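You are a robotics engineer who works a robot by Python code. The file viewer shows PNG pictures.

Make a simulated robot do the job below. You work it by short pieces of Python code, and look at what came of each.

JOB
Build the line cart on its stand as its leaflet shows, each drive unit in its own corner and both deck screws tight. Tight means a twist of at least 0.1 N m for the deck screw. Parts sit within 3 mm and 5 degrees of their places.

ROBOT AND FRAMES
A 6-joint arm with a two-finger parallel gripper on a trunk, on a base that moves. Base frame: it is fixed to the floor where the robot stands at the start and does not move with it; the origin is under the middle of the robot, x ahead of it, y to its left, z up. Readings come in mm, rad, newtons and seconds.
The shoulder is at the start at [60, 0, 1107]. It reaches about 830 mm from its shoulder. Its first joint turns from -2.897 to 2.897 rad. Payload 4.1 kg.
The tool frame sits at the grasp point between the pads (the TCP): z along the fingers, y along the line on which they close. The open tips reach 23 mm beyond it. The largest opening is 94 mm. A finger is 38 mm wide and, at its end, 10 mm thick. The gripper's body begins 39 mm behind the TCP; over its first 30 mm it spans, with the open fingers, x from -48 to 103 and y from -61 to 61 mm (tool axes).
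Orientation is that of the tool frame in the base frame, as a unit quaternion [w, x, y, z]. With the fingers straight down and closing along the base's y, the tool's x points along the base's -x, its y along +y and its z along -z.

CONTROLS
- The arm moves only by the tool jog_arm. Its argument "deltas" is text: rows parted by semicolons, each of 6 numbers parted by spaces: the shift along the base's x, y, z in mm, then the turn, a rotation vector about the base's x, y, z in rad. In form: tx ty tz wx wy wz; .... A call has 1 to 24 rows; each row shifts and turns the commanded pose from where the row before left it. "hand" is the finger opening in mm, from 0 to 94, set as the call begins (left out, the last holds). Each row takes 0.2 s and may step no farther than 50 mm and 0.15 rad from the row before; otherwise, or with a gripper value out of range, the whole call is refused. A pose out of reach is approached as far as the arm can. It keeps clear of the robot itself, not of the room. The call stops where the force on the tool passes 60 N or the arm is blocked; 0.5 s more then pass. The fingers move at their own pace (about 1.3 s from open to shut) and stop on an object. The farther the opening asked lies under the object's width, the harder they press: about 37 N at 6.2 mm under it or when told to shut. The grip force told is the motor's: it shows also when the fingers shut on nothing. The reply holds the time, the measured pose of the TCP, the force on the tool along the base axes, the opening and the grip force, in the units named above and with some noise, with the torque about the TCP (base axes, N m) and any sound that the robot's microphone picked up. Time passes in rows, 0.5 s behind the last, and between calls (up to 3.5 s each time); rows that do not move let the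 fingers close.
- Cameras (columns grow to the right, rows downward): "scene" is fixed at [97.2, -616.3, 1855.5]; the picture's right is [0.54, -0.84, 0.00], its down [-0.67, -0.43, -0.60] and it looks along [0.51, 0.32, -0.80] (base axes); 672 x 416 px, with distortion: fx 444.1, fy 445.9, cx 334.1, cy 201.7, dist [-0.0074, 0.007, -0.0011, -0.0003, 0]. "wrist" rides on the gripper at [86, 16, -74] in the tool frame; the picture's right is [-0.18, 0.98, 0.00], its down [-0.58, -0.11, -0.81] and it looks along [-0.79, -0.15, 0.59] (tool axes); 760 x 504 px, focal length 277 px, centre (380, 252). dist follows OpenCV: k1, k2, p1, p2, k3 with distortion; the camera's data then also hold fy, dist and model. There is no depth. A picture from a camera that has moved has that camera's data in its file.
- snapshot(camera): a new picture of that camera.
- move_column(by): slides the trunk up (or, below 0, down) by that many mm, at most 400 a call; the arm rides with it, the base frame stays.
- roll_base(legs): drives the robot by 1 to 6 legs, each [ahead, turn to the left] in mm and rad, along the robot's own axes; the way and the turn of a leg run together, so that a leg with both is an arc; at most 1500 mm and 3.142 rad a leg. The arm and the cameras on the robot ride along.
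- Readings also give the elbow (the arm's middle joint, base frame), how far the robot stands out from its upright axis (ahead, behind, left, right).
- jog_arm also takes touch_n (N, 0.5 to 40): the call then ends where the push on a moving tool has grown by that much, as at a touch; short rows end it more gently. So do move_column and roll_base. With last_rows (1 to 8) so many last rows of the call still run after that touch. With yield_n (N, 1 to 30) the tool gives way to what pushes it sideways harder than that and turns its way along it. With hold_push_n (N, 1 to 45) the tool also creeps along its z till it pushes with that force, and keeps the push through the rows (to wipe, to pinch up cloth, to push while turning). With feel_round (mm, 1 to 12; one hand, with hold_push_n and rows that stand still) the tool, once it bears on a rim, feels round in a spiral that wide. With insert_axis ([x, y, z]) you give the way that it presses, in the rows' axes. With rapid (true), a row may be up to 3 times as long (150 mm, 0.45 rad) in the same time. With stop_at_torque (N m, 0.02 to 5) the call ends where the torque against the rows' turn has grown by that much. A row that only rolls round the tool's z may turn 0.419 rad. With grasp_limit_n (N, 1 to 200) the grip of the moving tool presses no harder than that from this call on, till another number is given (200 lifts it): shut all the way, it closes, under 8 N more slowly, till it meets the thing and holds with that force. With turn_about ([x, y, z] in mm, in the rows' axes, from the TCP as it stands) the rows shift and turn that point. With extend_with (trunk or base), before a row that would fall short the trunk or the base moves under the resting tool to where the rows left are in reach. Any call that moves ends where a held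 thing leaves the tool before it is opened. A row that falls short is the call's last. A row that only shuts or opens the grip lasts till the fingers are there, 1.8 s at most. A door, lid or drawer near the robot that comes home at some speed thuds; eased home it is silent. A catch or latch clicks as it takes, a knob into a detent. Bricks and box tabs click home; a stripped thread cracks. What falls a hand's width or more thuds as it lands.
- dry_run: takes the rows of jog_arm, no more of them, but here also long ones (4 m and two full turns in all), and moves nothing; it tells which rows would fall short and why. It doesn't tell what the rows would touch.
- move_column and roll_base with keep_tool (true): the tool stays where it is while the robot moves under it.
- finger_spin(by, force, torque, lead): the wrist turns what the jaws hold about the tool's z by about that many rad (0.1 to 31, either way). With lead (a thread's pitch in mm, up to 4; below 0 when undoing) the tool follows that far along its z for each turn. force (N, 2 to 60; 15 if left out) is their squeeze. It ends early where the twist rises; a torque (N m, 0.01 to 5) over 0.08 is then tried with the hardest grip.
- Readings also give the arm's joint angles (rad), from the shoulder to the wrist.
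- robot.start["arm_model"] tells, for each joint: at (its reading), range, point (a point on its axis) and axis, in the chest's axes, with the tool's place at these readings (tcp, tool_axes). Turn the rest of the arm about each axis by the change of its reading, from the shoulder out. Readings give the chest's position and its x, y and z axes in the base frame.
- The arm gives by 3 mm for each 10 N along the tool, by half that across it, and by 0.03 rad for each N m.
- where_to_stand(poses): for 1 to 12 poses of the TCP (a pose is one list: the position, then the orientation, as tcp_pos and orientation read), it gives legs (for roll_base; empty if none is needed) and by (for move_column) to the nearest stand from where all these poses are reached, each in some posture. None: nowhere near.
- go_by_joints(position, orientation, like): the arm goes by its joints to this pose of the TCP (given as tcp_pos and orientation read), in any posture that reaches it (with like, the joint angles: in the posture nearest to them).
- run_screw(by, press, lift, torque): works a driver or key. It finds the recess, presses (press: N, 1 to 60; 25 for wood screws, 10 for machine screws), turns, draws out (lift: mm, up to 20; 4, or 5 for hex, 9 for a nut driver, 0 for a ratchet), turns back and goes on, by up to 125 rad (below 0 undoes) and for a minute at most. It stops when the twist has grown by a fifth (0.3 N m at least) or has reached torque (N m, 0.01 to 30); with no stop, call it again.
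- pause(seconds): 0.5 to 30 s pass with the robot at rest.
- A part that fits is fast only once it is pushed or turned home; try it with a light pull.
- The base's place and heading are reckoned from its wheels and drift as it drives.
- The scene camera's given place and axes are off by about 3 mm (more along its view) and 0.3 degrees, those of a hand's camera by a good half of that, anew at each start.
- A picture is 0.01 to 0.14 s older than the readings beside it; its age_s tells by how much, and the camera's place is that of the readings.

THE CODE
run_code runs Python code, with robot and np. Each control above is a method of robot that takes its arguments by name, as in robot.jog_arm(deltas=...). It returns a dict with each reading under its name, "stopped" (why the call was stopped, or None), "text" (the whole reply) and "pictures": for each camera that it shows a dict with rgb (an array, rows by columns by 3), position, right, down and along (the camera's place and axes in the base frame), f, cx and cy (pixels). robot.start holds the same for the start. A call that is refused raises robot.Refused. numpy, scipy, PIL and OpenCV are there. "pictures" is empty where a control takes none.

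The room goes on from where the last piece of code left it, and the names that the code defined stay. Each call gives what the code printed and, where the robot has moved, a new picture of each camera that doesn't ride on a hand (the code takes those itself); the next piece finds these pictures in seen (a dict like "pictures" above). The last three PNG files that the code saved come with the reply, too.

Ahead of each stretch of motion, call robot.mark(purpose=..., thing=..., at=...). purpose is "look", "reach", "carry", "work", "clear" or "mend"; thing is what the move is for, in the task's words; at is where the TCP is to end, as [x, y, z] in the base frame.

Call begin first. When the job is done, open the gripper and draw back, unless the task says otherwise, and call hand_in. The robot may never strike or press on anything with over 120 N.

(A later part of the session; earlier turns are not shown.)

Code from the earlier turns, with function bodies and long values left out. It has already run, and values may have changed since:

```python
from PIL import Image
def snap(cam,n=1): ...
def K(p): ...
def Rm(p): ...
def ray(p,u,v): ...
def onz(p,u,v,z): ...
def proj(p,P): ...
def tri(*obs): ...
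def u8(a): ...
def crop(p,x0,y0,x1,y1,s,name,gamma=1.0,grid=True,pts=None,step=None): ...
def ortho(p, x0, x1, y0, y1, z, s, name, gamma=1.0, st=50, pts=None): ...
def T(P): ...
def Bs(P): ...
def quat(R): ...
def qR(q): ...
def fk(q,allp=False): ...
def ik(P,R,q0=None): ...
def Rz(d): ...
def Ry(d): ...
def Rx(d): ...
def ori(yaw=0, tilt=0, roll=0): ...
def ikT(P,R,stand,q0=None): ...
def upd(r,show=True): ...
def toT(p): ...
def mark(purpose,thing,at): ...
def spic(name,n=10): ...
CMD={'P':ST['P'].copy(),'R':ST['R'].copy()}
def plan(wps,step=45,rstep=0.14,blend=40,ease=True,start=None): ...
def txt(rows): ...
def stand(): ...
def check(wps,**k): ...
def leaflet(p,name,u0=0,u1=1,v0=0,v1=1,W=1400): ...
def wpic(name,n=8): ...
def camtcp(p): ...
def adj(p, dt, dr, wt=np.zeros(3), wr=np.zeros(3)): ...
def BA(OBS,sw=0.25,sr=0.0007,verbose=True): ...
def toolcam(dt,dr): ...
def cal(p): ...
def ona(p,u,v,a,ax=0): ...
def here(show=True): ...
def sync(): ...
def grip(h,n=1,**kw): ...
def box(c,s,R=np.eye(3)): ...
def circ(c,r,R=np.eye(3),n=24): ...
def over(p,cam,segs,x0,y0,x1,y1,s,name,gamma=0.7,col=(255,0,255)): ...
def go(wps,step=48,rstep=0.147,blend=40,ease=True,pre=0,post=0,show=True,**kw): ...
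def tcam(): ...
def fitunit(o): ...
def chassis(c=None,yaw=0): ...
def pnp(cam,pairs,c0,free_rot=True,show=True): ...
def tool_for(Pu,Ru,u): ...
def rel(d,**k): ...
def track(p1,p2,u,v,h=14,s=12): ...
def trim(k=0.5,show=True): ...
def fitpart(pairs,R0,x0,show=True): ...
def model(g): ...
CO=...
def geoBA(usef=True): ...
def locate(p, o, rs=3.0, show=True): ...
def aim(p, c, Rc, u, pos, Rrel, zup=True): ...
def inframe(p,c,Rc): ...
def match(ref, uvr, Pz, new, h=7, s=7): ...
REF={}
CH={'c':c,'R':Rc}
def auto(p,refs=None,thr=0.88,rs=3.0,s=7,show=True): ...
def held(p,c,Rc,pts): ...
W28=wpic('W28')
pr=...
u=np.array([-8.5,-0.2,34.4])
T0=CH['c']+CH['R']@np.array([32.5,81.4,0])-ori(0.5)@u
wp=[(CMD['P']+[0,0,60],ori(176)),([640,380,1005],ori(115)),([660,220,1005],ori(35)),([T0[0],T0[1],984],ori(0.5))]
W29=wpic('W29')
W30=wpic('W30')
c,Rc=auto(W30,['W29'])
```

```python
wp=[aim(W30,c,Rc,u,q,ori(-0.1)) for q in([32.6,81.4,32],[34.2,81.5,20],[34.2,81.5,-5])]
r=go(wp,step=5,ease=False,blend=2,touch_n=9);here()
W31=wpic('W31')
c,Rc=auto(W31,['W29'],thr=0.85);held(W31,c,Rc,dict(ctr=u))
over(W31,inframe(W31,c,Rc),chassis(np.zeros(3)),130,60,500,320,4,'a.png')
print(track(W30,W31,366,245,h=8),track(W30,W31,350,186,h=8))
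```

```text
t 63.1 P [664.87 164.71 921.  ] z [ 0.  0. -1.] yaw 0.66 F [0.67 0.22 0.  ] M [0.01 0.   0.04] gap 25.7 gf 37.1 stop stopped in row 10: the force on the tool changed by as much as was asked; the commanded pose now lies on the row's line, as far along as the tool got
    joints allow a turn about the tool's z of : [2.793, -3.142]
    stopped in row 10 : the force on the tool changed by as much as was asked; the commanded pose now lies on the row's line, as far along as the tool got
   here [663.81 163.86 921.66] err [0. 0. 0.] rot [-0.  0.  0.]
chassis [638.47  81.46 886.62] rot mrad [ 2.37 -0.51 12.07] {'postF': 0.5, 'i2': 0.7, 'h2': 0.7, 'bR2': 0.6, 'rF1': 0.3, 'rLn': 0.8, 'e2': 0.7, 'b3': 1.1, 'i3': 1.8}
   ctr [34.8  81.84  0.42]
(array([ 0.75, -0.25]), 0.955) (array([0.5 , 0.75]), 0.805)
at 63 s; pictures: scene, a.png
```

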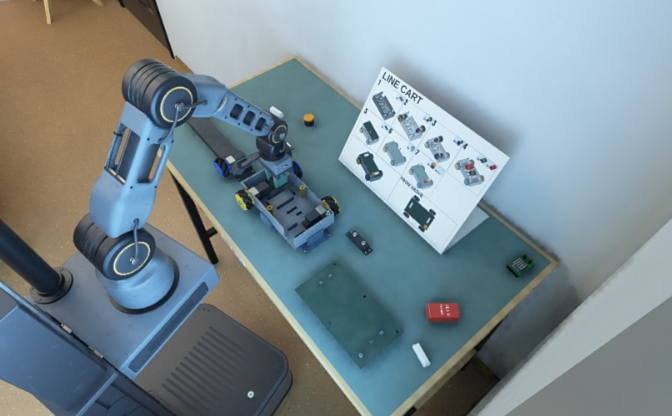

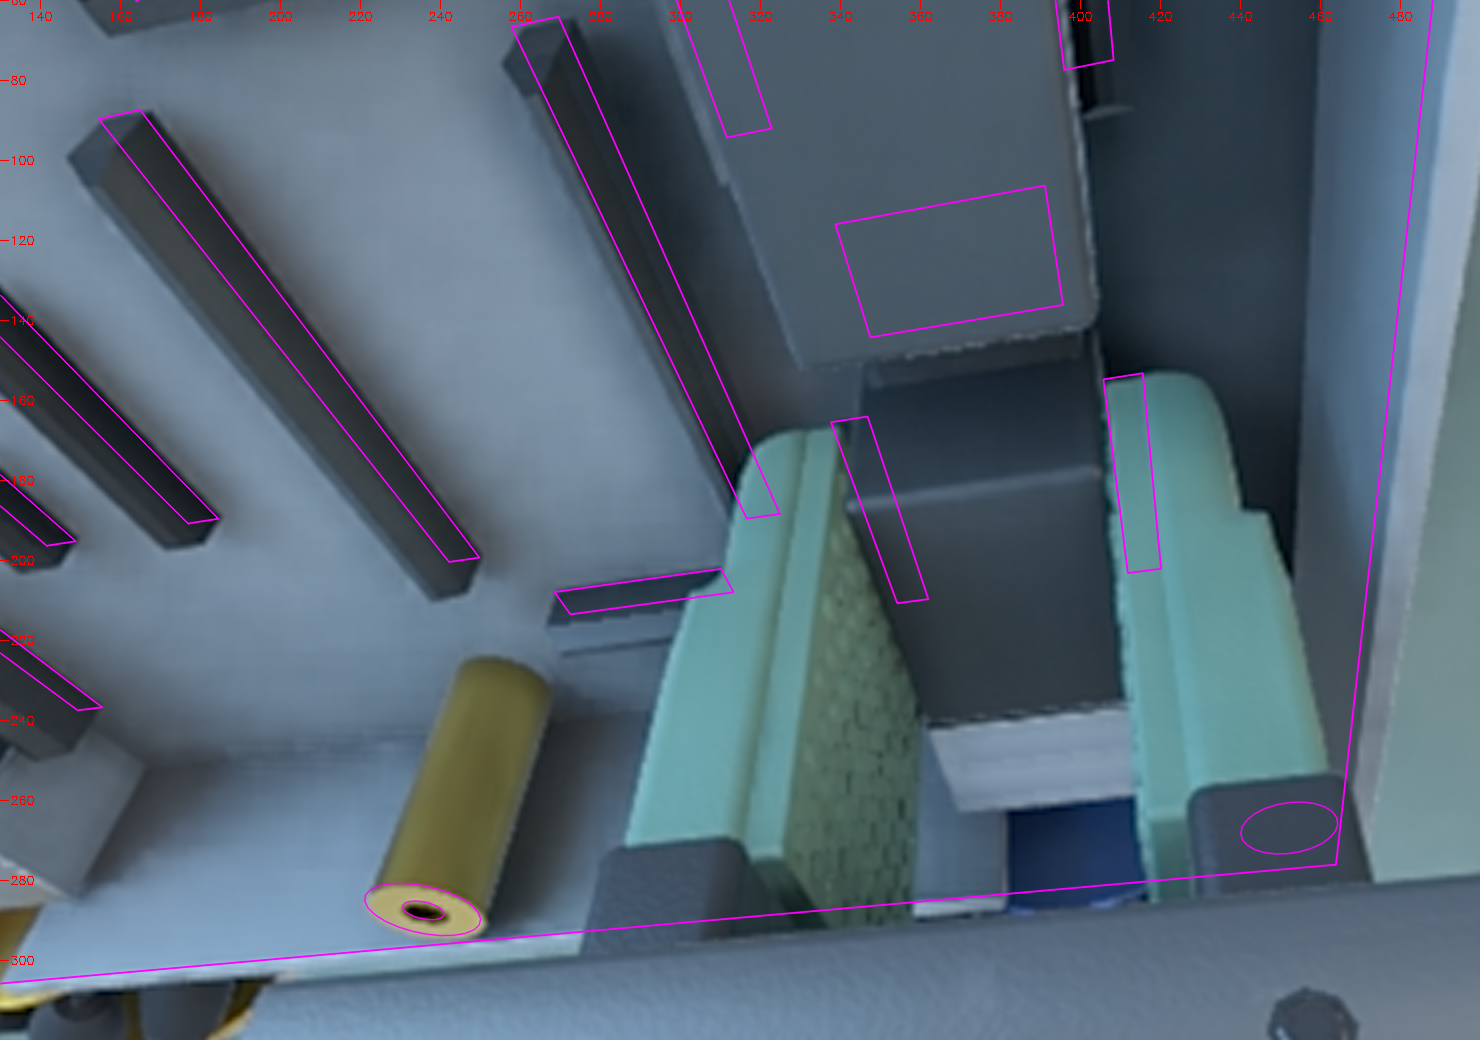

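```python
mark('clear','blue drive unit',CMD['P']+[0,0,50])
go([(CMD['P']+[0,0,48],None)],step=28,ease=False,pre=3,hand=32);trim(0.8)
W32=wpic('W32')
mark('reach','second blue drive unit',[623.5,308.7,917])
go([([645,240,975],ori(0)),([623.5,308.7,955],ori(0))],hand=46);trim()
W33=wpic('W33')
c,Rc=auto(W32,['W29'])
over(W32,inframe(W32,c,Rc),box([33.9,81.4,12.6],[54,26,25.2])+box([33.9,-81.4,12.6],[54,26,25.2])+box([-33.9,81.4,12.6],[54,26,25.2]),60,0,520,320,3,'a.png')
over(W33,cal(W33),box([619.5,308.7,894.5],[54,26,25.2]),280,0,500,280,4,'b.png')
```

```text
t 64.8 P [663.03 162.95 970.  ] z [ 0.  0. -1.] yaw 0.66 F [ 0.44 -0.07  0.6 ] M [0.01 0.   0.02] gap 31.6 gf 0.1 stop None
    joints allow a turn about the tool's z of : [2.793, -3.142]
   here [664.04 163.2  971.22] err [ 0.23 -0.65  1.56] rot [ 3.43 -2.44  1.59]
t 66.2 P [623.16 310.57 954.5 ] z [ 0. -0. -1.] yaw 0.09 F [-0.63  0.    0.1 ] M [ 0.02 -0.    0.  ] gap 45.5 gf 0.1 stop None
    joints allow a turn about the tool's z of : [2.443, -3.491]
   here [624.02 310.02 954.01] err [ 0.52  1.32 -0.99] rot [-0.56 -1.21  3.56]
chassis [639.89  82.02 887.5 ] rot mrad [ 3.88 -0.59 12.98] {'postF': 0.1, 'i2': 0.5, 'h2': 0.3, 'bR2': 0.4, 'rF1': 0.0, 'rF2': 0.7, 'rLn': 0.7, 'e2': 0.6, 'b3': 1.0, 'i3': 0.7}
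at 66 s; pictures: scene, a.png, b.png
```

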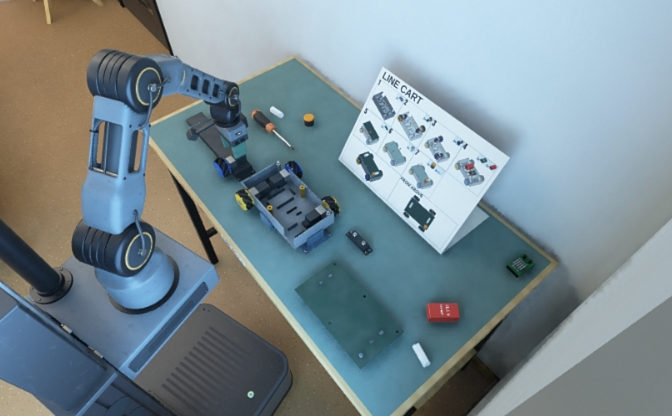

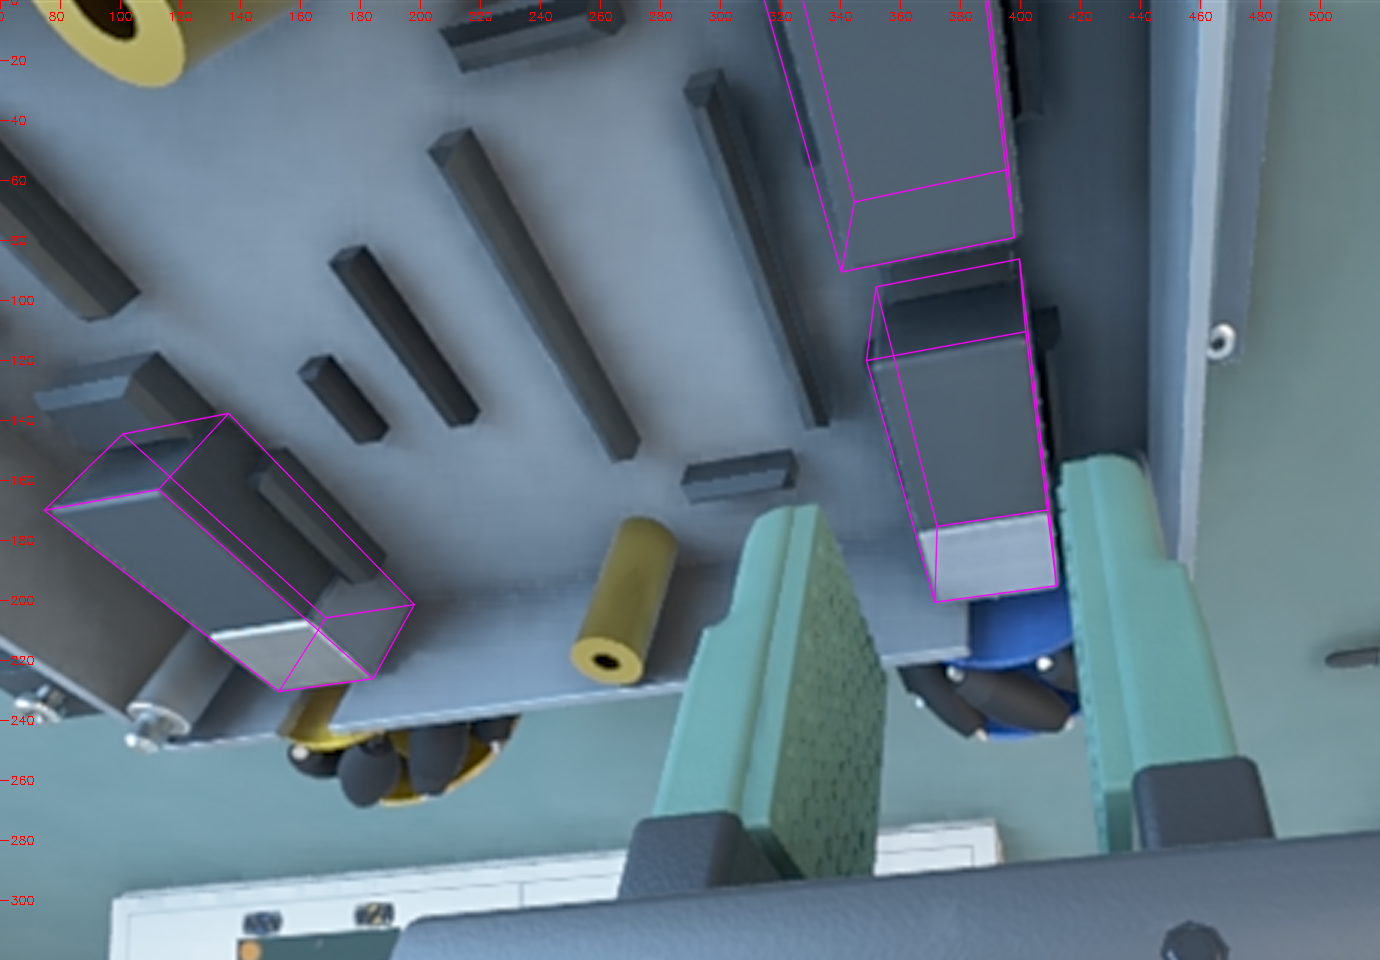

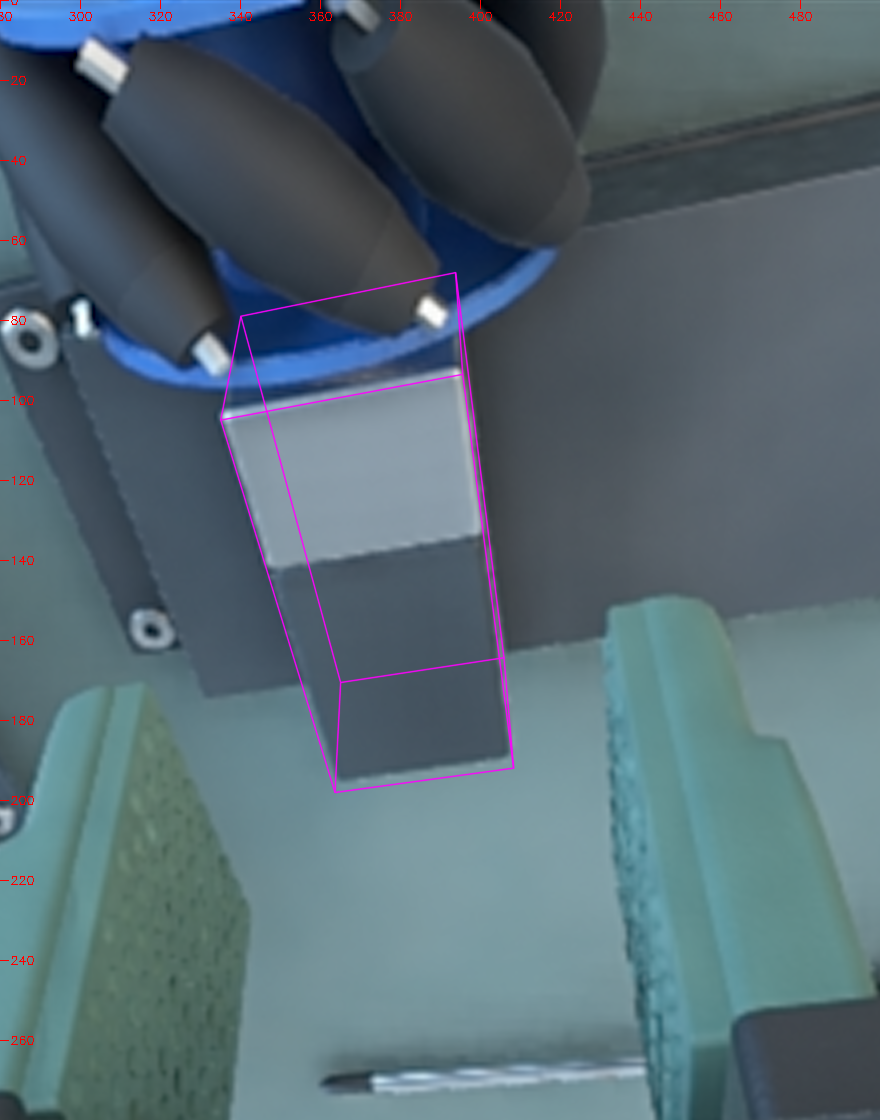

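```python
G=CMD['P']+[-1.2,-1.2,-37.3]
go([(G,ori(0))],step=20);trim()
W34=wpic('W34')
grip(0);here()
W35=wpic('W35')
o1=crop(W34,310,130,430,270,6.5,'a.png',gamma=0.6);o2=crop(W35,310,130,430,270,6.5,'a.png',gamma=0.6)
Image.fromarray(np.hstack([o1,o2])).save('a.png')
```

```text
t 67.0 P [620.88 309.19 917.3 ] z [ 0.  0. -1.] yaw -0.38 F [ 0.38 -0.19 -0.2 ] M [ 0.01 -0.02 -0.01] gap 45.5 gf 0.0 stop None
    joints allow a turn about the tool's z of : [2.443, -3.491]
   here [621.41 308.63 916.53] err [-0.98  0.36 -0.77] rot [ 0.12 -0.42 -5.22]
t 68.0 P [620.94 309.32 917.6 ] z [ 0.  0. -1.] yaw -0.38 F [ 0.09 -0.6  -0.1 ] M [ 0.02 -0.03  0.06] gap 25.7 gf 37.5 stop None
    mean force : [-0.05, 0.08, 0.09]
    joints allow a turn about the tool's z of : [2.443, -3.491]
   here [621.56 308.77 916.84] err [-0.23  0.21 -0.23] rot [ 0.06 -1.49 -3.2 ]
at 68 s; pictures: scene, a.png
```

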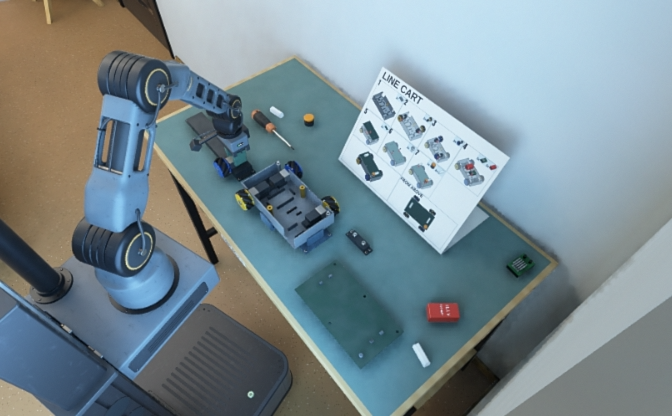

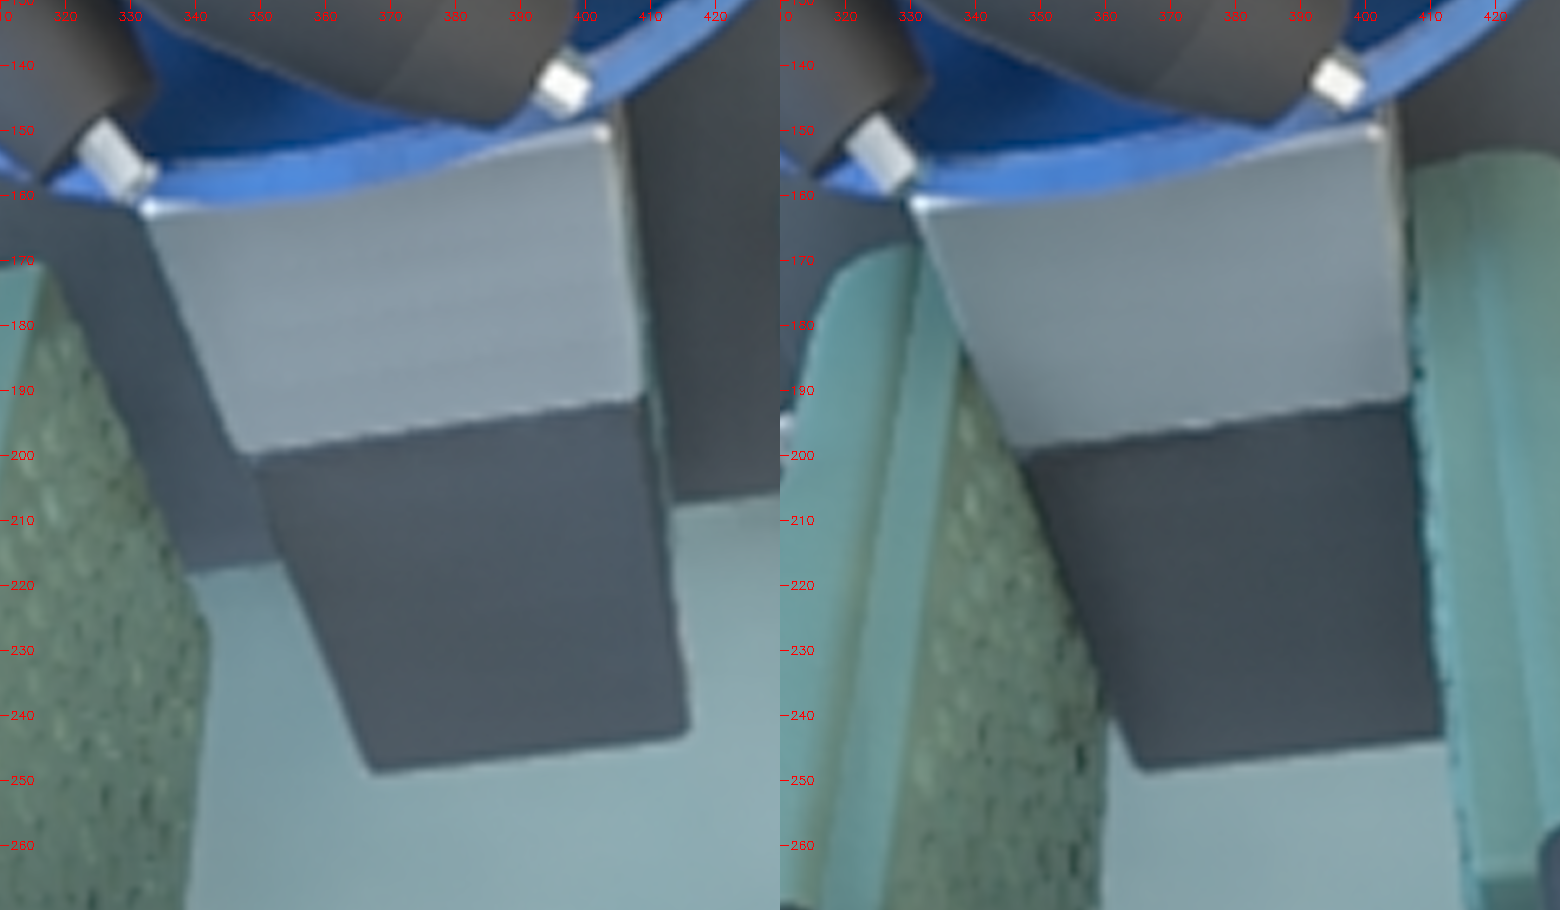

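```python
u=np.array([3.6,-0.3,35.1]);CH['c']=np.array([639.4,82.3,886.5]);CH['R']=Rz(0.6)
T0=CH['c']+CH['R']@np.array([-32.4,-81.4,0])-ori(0.6)@u;print(T0)
mark('carry','second blue drive unit',T0)
go([(CMD['P']+[0,0,88],None),([T0[0],T0[1]+25,1007],ori(0.6)),([T0[0],T0[1],985],None)],blend=30,post=1);trim()
W36=wpic('W36')
c,Rc=auto(W36,['W7','W9']);held(W36,c,Rc,dict(ctr=u))
over(W36,inframe(W36,c,Rc),chassis(np.zeros(3)),240,0,760,300,3,'a.png')
crop(W36,430,40,700,260,5.5,'b.png',gamma=0.7)
```

```text
[611.45   0.9  921.6 ]
t 70.5 P [613.87   0.87 984.1 ] z [-0.  0. -1.] yaw 0.2 F [-0.53  0.67 -1.1 ] M [-0.01 -0.03  0.02] gap 25.6 gf 36.7 stop None
    joints allow a turn about the tool's z of : [3.142, -2.793]
   here [613.     0.71 984.37] err [ 1.55 -0.19 -0.63] rot [ 2.08  0.03 -6.9 ]
chassis [638.05  81.51 886.53] rot mrad [-0.8  -0.49  0.69] {'postF': 0.3, 'h': 0.2, 'rF1': 0.3, 'rF2': 0.4}
   ctr [-28.67 -81.06  62.69]
at 71 s; pictures: scene, a.png, b.png
```

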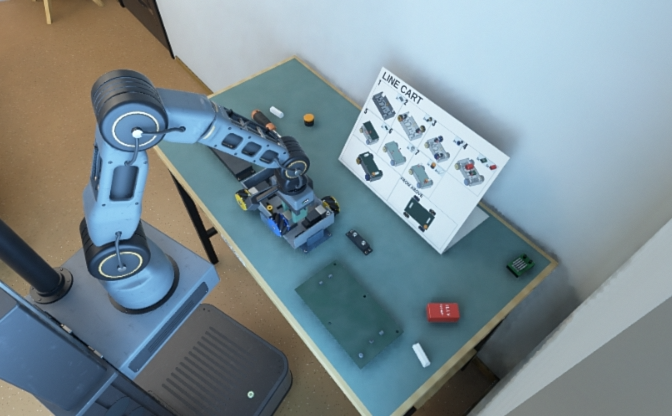

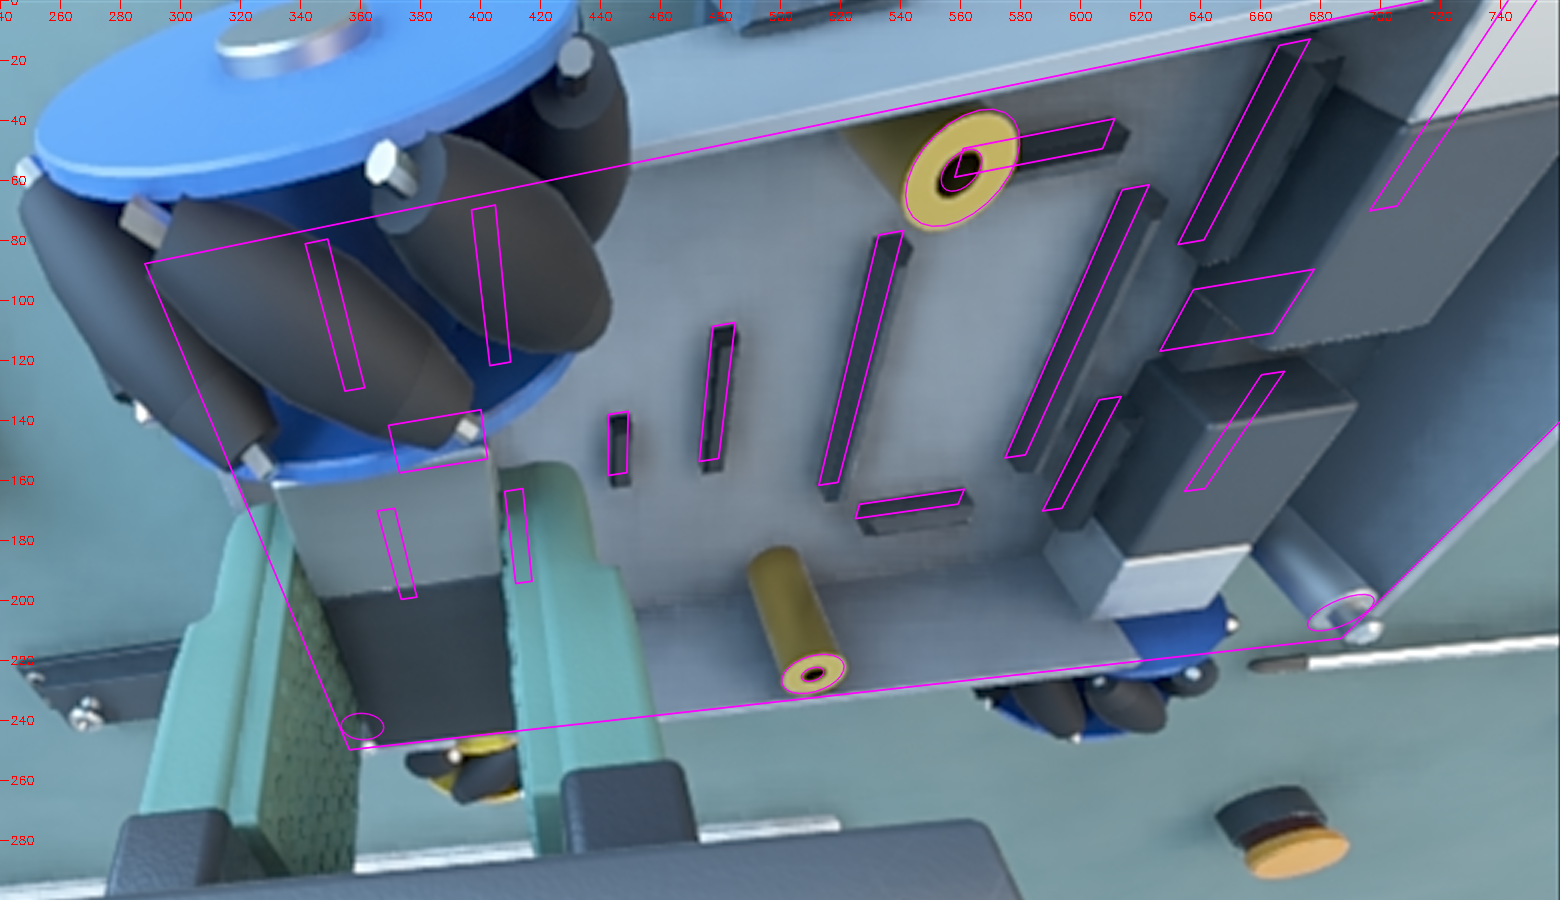

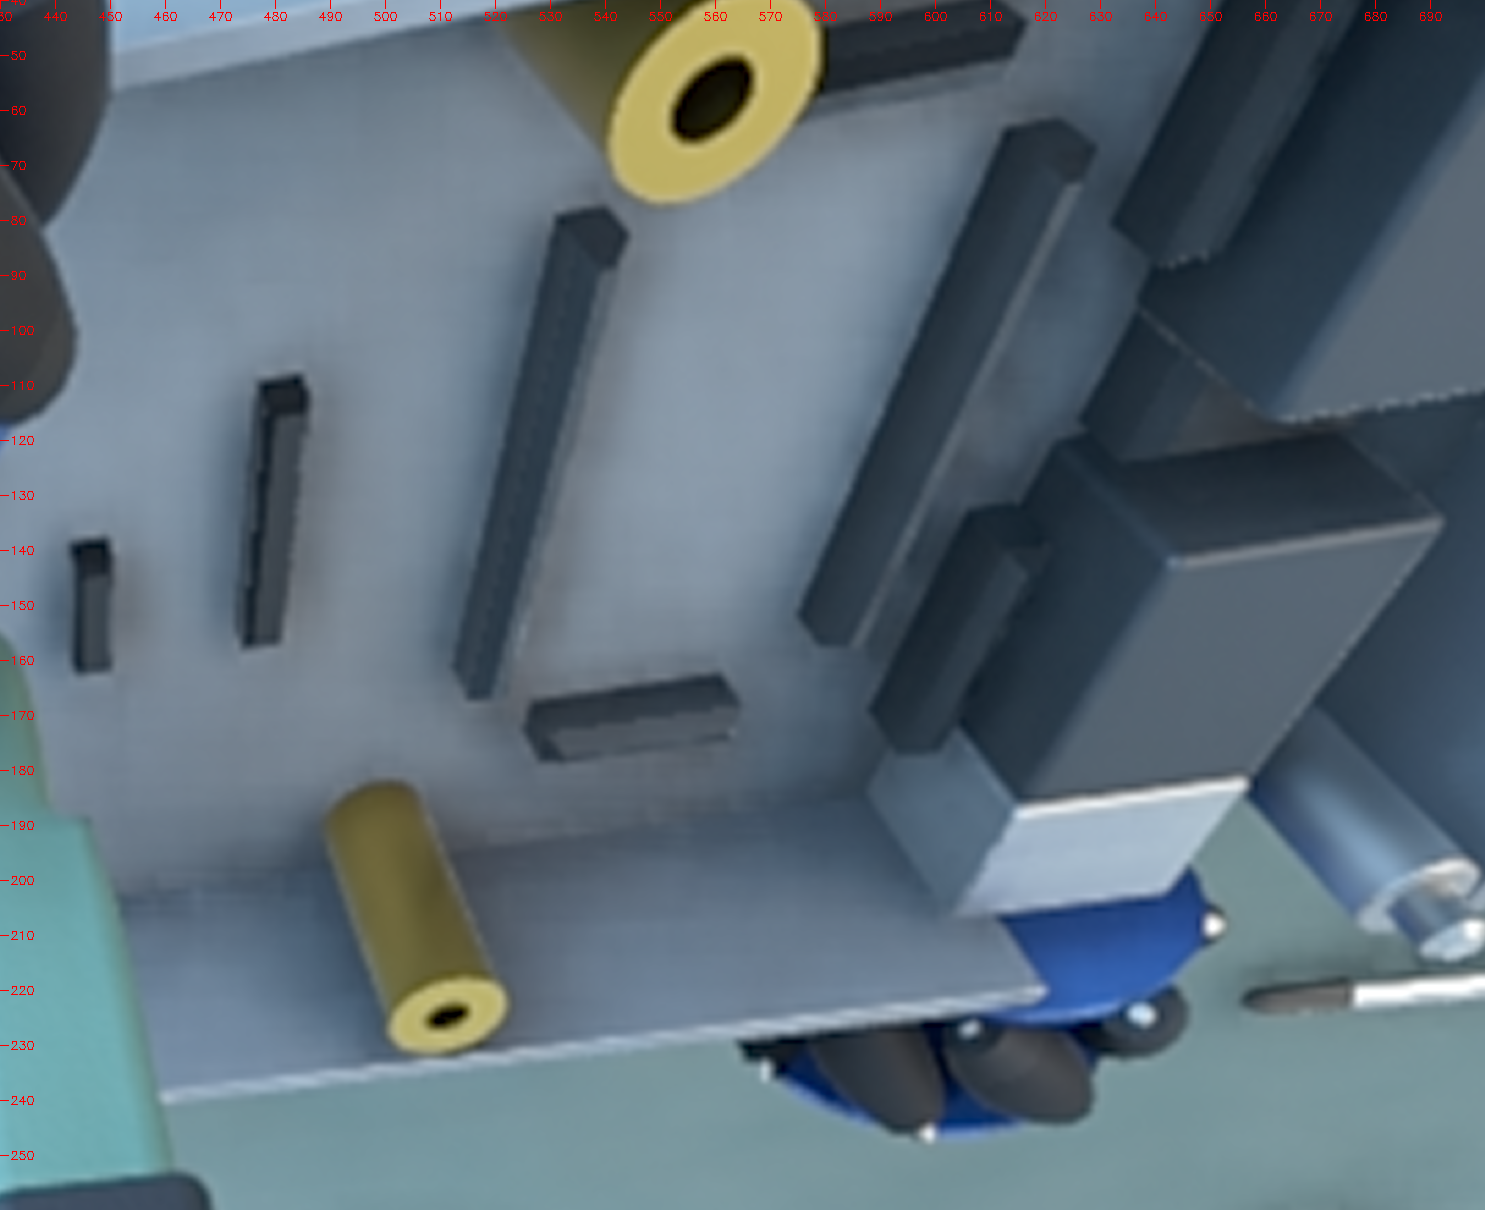

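```python
CO['W36']=dict(postN=(559.6,58),postF=(511.3,224.5),h=(442.3,138.4),h2=(449.6,137.6),i=(476.7,109),i2=(485,107.8),rF1=(526.3,168),rF2=(561,162.5),rLn=(612.3,63.6),rLf=(575,151.7),r3=(632,80.3),r2=(605.7,132.7),r1=(588,169.7),fwL=(620.2,219.3))
c,Rc=locate(W36,CO['W36']);held(W36,c,Rc,dict(ctr=u));REF['W36']=inframe(W36,c,Rc)
go([aim(W36,c,Rc,u,q,ori(0)) for q in([-32.2,-81.4,58],[-32.4,-81.4,43])],step=12,blend=2,post=1);trim()
W37=wpic('W37')
c,Rc=auto(W37,['W36']);held(W37,c,Rc,dict(ctr=u))
over(W37,inframe(W37,c,Rc),chassis(np.zeros(3)),240,0,760,300,3,'a.png')
```

```text
chassis [638.26  81.52 886.22] rot mrad [-2.82 -1.22  5.69] res [-0.3 -0.5 -0.2 -0.1  0.4  0.3 -0.  -0.   0.2  0.5 -0.5  0.3  0.  -0.5  0.1 -0.1  0.6 -0.1 -0.  -0.1  0.1  0.3  0.3  0.1 -0.3 -0.4 -0.5  0.2]
   ctr [-29.24 -81.06  62.85]
t 71.3 P [610.65   0.44 963.7 ] z [-0.  0. -1.] yaw 0.2 F [-0.53  0.98 -1.7 ] M [ 0.02 -0.02  0.  ] gap 25.6 gf 37.5 stop None
    joints allow a turn about the tool's z of : [3.142, -2.793]
   here [610.85   1.91 963.05] err [ 1.59  1.4  -1.73] rot [2.57 1.38 0.95]
chassis [638.16  83.77 886.05] rot mrad [-1.47 -0.06  9.  ] {'postN': 0.6, 'postF': 0.5, 'h': 0.8, 'h2': 0.1, 'i': 0.7, 'i2': 0.6, 'rF1': 0.3, 'rF2': 0.5, 'rLn': 0.9, 'rLf': 0.4, 'r3': 0.2, 'r2': 0.8, 'r1': 0.2, 'fwL': 0.5}
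   ctr [-31.69 -81.88  41.79]
at 71 s; pictures: scene, a.png
```

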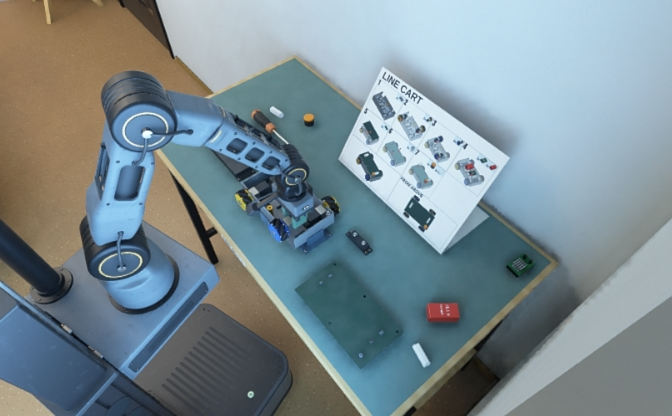

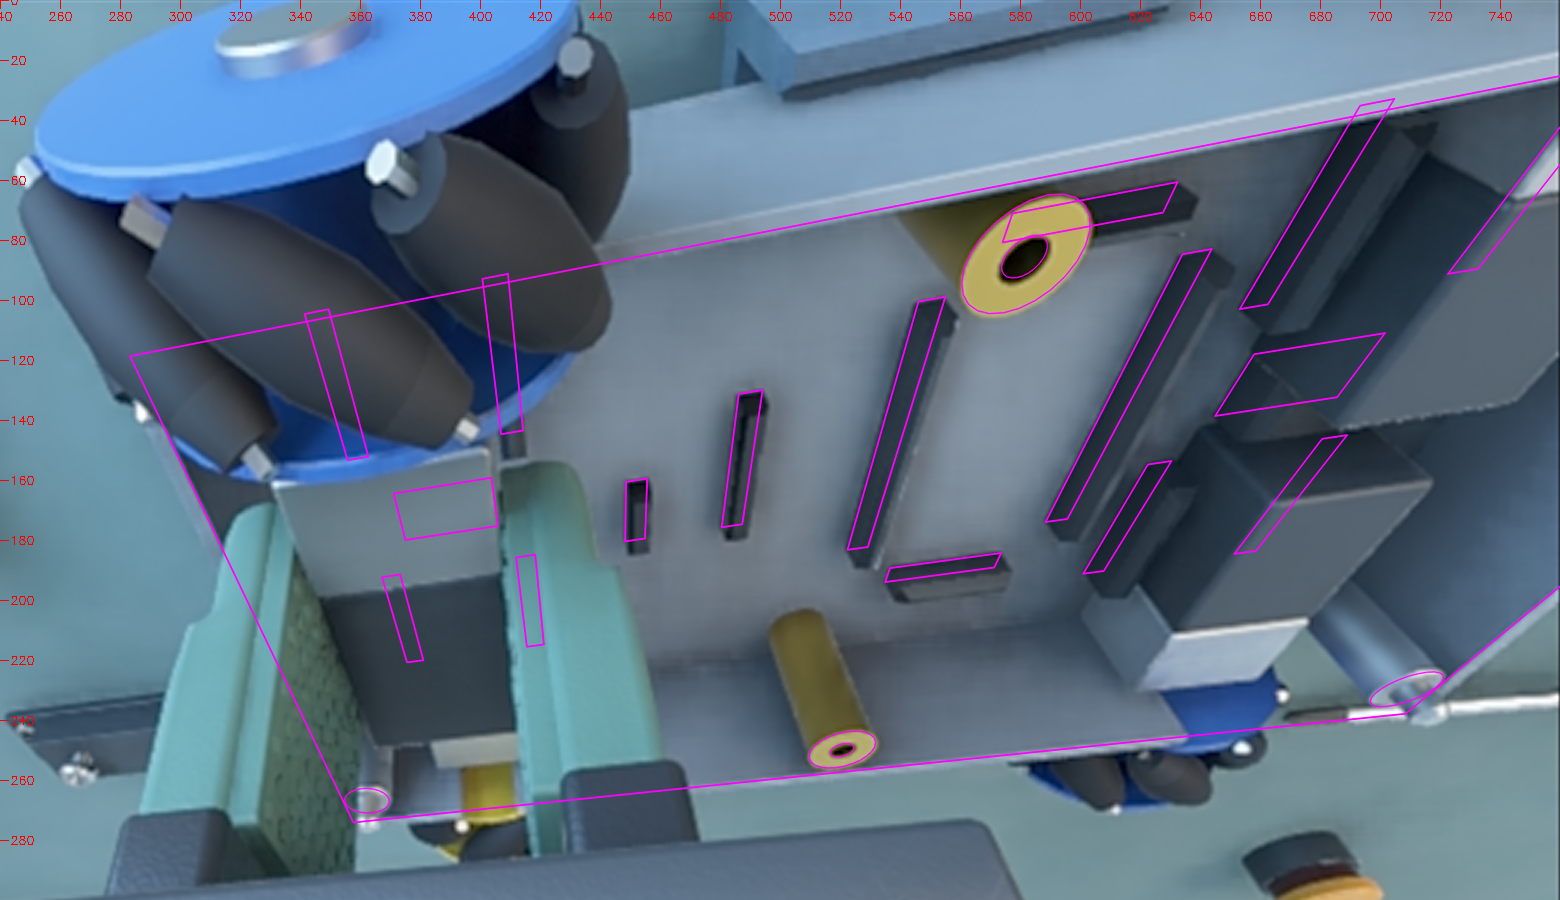

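```python
wp=[aim(W37,c,Rc,u,q,ori(0)) for q in([-32.5,-81.4,32],[-34.1,-81.4,20],[-34.1,-81.4,-5])]
r=go(wp,step=5,ease=False,blend=2,touch_n=9);here()
W38=wpic('W38')
c,Rc=auto(W38,['W36'],thr=0.85);held(W38,c,Rc,dict(ctr=u))
over(W38,inframe(W38,c,Rc),chassis(np.zeros(3)),240,40,760,320,3,'a.png')
print(track(W37,W38,350,198,h=8),track(W37,W38,394,143,h=8))
```

```text
t 73.8 P [607.55   0.9  929.1 ] z [-0. -0. -1.] yaw 0.2 F [ 3.46 -2.86 -1.5 ] M [-0.07 -0.05  0.01] gap 25.6 gf 37.5 stop stopped in row 10: the force on the tool changed by as much as was asked; the commanded pose now lies on the row's line, as far along as the tool got
    joints allow a turn about the tool's z of : [3.142, -2.793]
    stopped in row 10 : the force on the tool changed by as much as was asked; the commanded pose now lies on the row's line, as far along as the tool got
   here [609.07   0.7  929.39] err [0. 0. 0.] rot [ 0. -0.  0.]
chassis [639.44  81.98 888.14] rot mrad [1.52 2.39 2.93] {'postN': 0.7, 'h': 0.5, 'h2': 0.2, 'i': 0.9, 'i2': 0.7, 'rF1': 0.6, 'rF2': 0.1, 'rLn': 1.4, 'rLf': 0.0, 'r1': 0.3, 'fwL': 1.7}
   ctr [-34.19 -81.49   6.19]
(array([0., 0.]), 0.998) (array([0., 0.]), 0.907)
at 74 s; pictures: scene, a.png
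```

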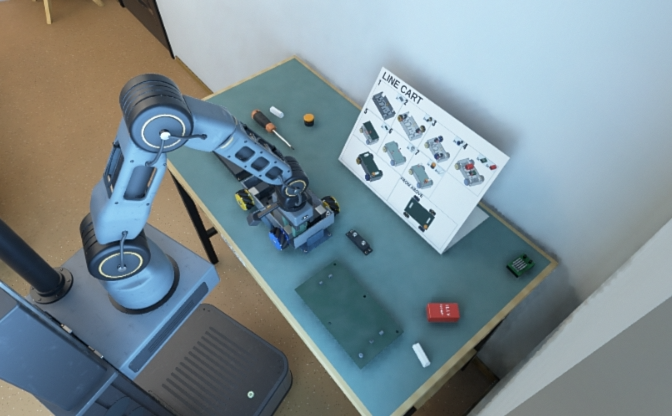

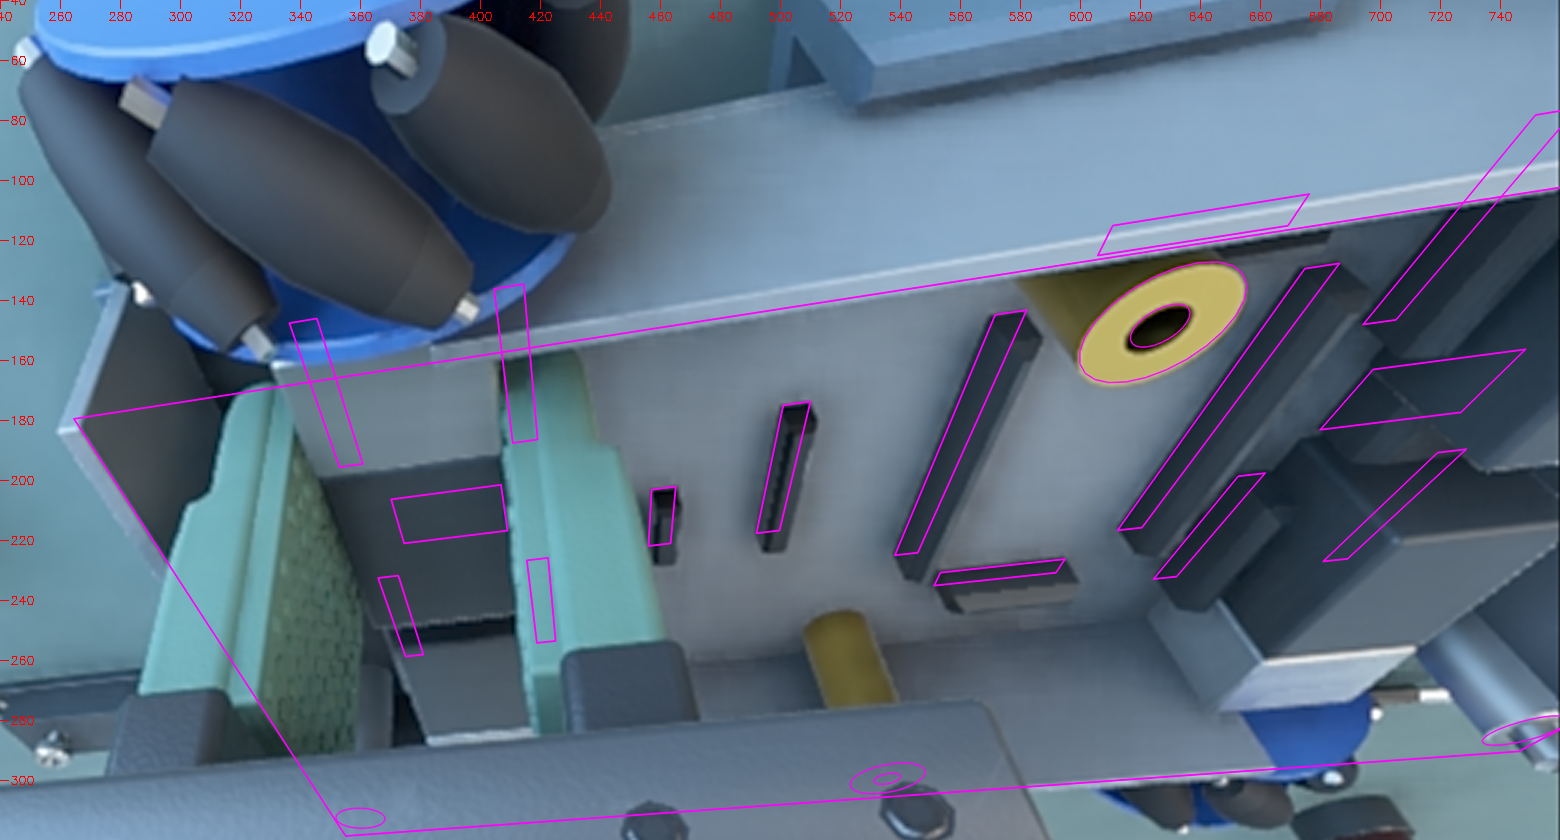

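```python
P0=CMD['P'].copy()
r=go([(P0+[0.6,-0.5,-2],None),(P0+[0.6,-0.5,-13],None)],step=3,ease=False,blend=0.5,touch_n=13);here()
W39=wpic('W39')
c,Rc=auto(W39,['W36'],thr=0.85);held(W39,c,Rc,dict(ctr=u))
over(W39,inframe(W39,c,Rc),chassis(np.zeros(3)),240,40,760,320,3,'a.png')
print(track(W37,W39,350,198,h=8),track(W37,W39,394,143,h=8))
```

```text
t 75.0 P [609.1    1.62 927.3 ] z [-0.  0. -1.] yaw 0.2 F [-0.44  0.38 -2.3 ] M [-0.   -0.05  0.  ] gap 25.6 gf 36.7 stop stopped in row 3: the force on the tool changed by as much as was asked; the commanded pose now lies on the row's line, as far along as the tool got
    joints allow a turn about the tool's z of : [3.142, -2.793]
    stopped in row 3 : the force on the tool changed by as much as was asked; the commanded pose now lies on the row's line, as far along as the tool got
   here [608.93   1.37 927.1 ] err [0. 0. 0.] rot [-0. -0. -0.]
chassis [639.23  83.03 887.13] rot mrad [-0.86  0.44  6.78] {'postN': 0.9, 'h': 0.5, 'h2': 0.2, 'i': 0.7, 'i2': 0.8, 'rF1': 0.6, 'rF2': 0.2, 'rLn': 1.2, 'rLf': 0.1, 'r3': 0.6, 'r1': 0.4, 'fwL': 1.4}
   ctr [-34.48 -81.66   4.79]
(array([0., 0.]), 0.998) (array([0., 0.]), 0.914)
at 75 s; pictures: scene, a.png
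```

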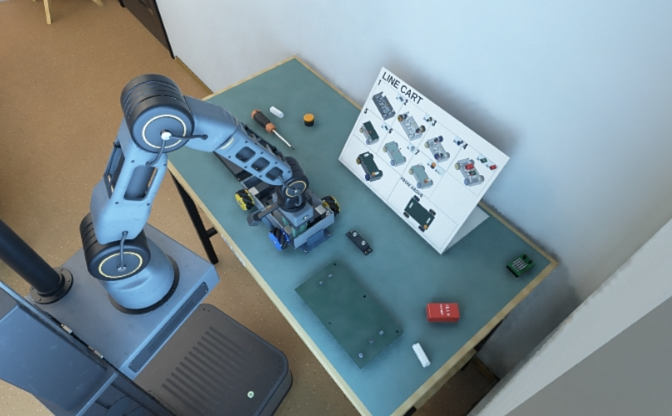

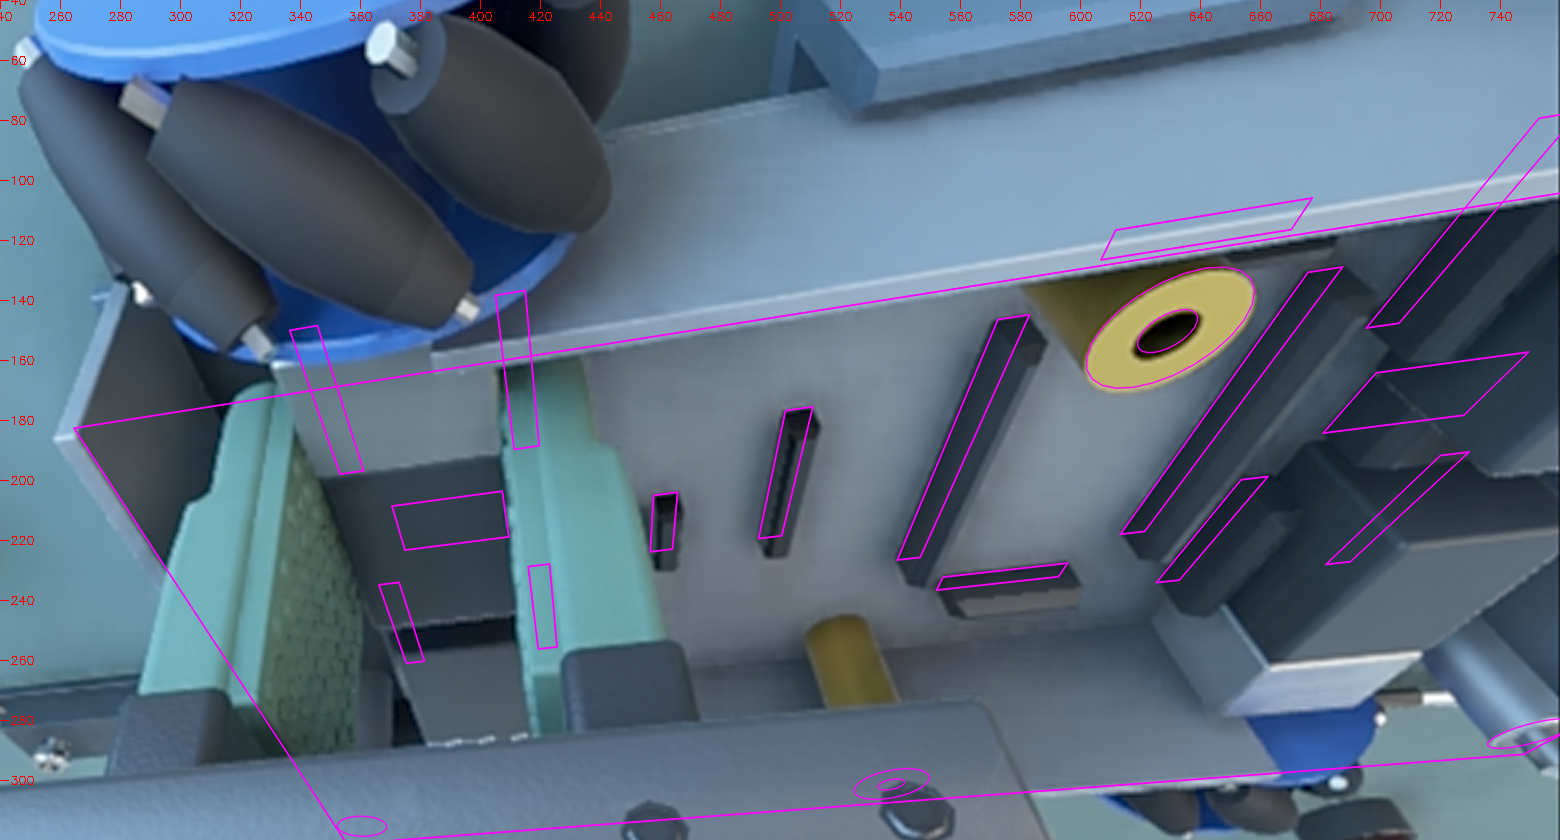

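```python
P0=CMD['P'].copy()
r=go([(P0+[0.9,0,0],Rz(0.2)@CMD['R']),(P0+[0.9,0,-11],None)],step=2.5,ease=False,blend=0,touch_n=12);here()
W40=wpic('W40')
c,Rc=auto(W40,['W36'],thr=0.85);held(W40,c,Rc,dict(ctr=u))
over(W40,inframe(W40,c,Rc),chassis(np.zeros(3)),240,40,760,320,3,'a.png')
print(track(W37,W40,350,198,h=8),track(W37,W40,394,143,h=8))
```

```text
t 76.8 P [608.81   0.89 922.7 ] z [ 0.  0. -1.] yaw 0.79 F [ 0.12 -0.7   1.  ] M [-0.01 -0.07 -0.01] gap 25.6 gf 37.1 stop stopped in row 5: the force on the tool changed by as much as was asked; the commanded pose now lies on the row's line, as far along as the tool got
    joints allow a turn about the tool's z of : [3.142, -2.793]
    stopped in row 5 : the force on the tool changed by as much as was asked; the commanded pose now lies on the row's line, as far along as the tool got
   here [608.99  -0.54 921.43] err [0. 0. 0.] rot [-0.  0. -0.]
chassis [638.81  80.89 886.69] rot mrad [-0.63  3.22  3.78] {'postN': 0.6, 'h': 0.4, 'h2': 0.1, 'i': 0.5, 'i2': 0.8, 'rF2': 0.2, 'rLn': 2.0, 'rLf': 0.2, 'r3': 0.5, 'r2': 9.7, 'r1': 0.9}
   ctr [-33.66 -81.63  -0.53]
(array([0., 0.]), 0.998) (array([0., 0.]), 0.914)
at 77 s; pictures: scene, a.png
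```

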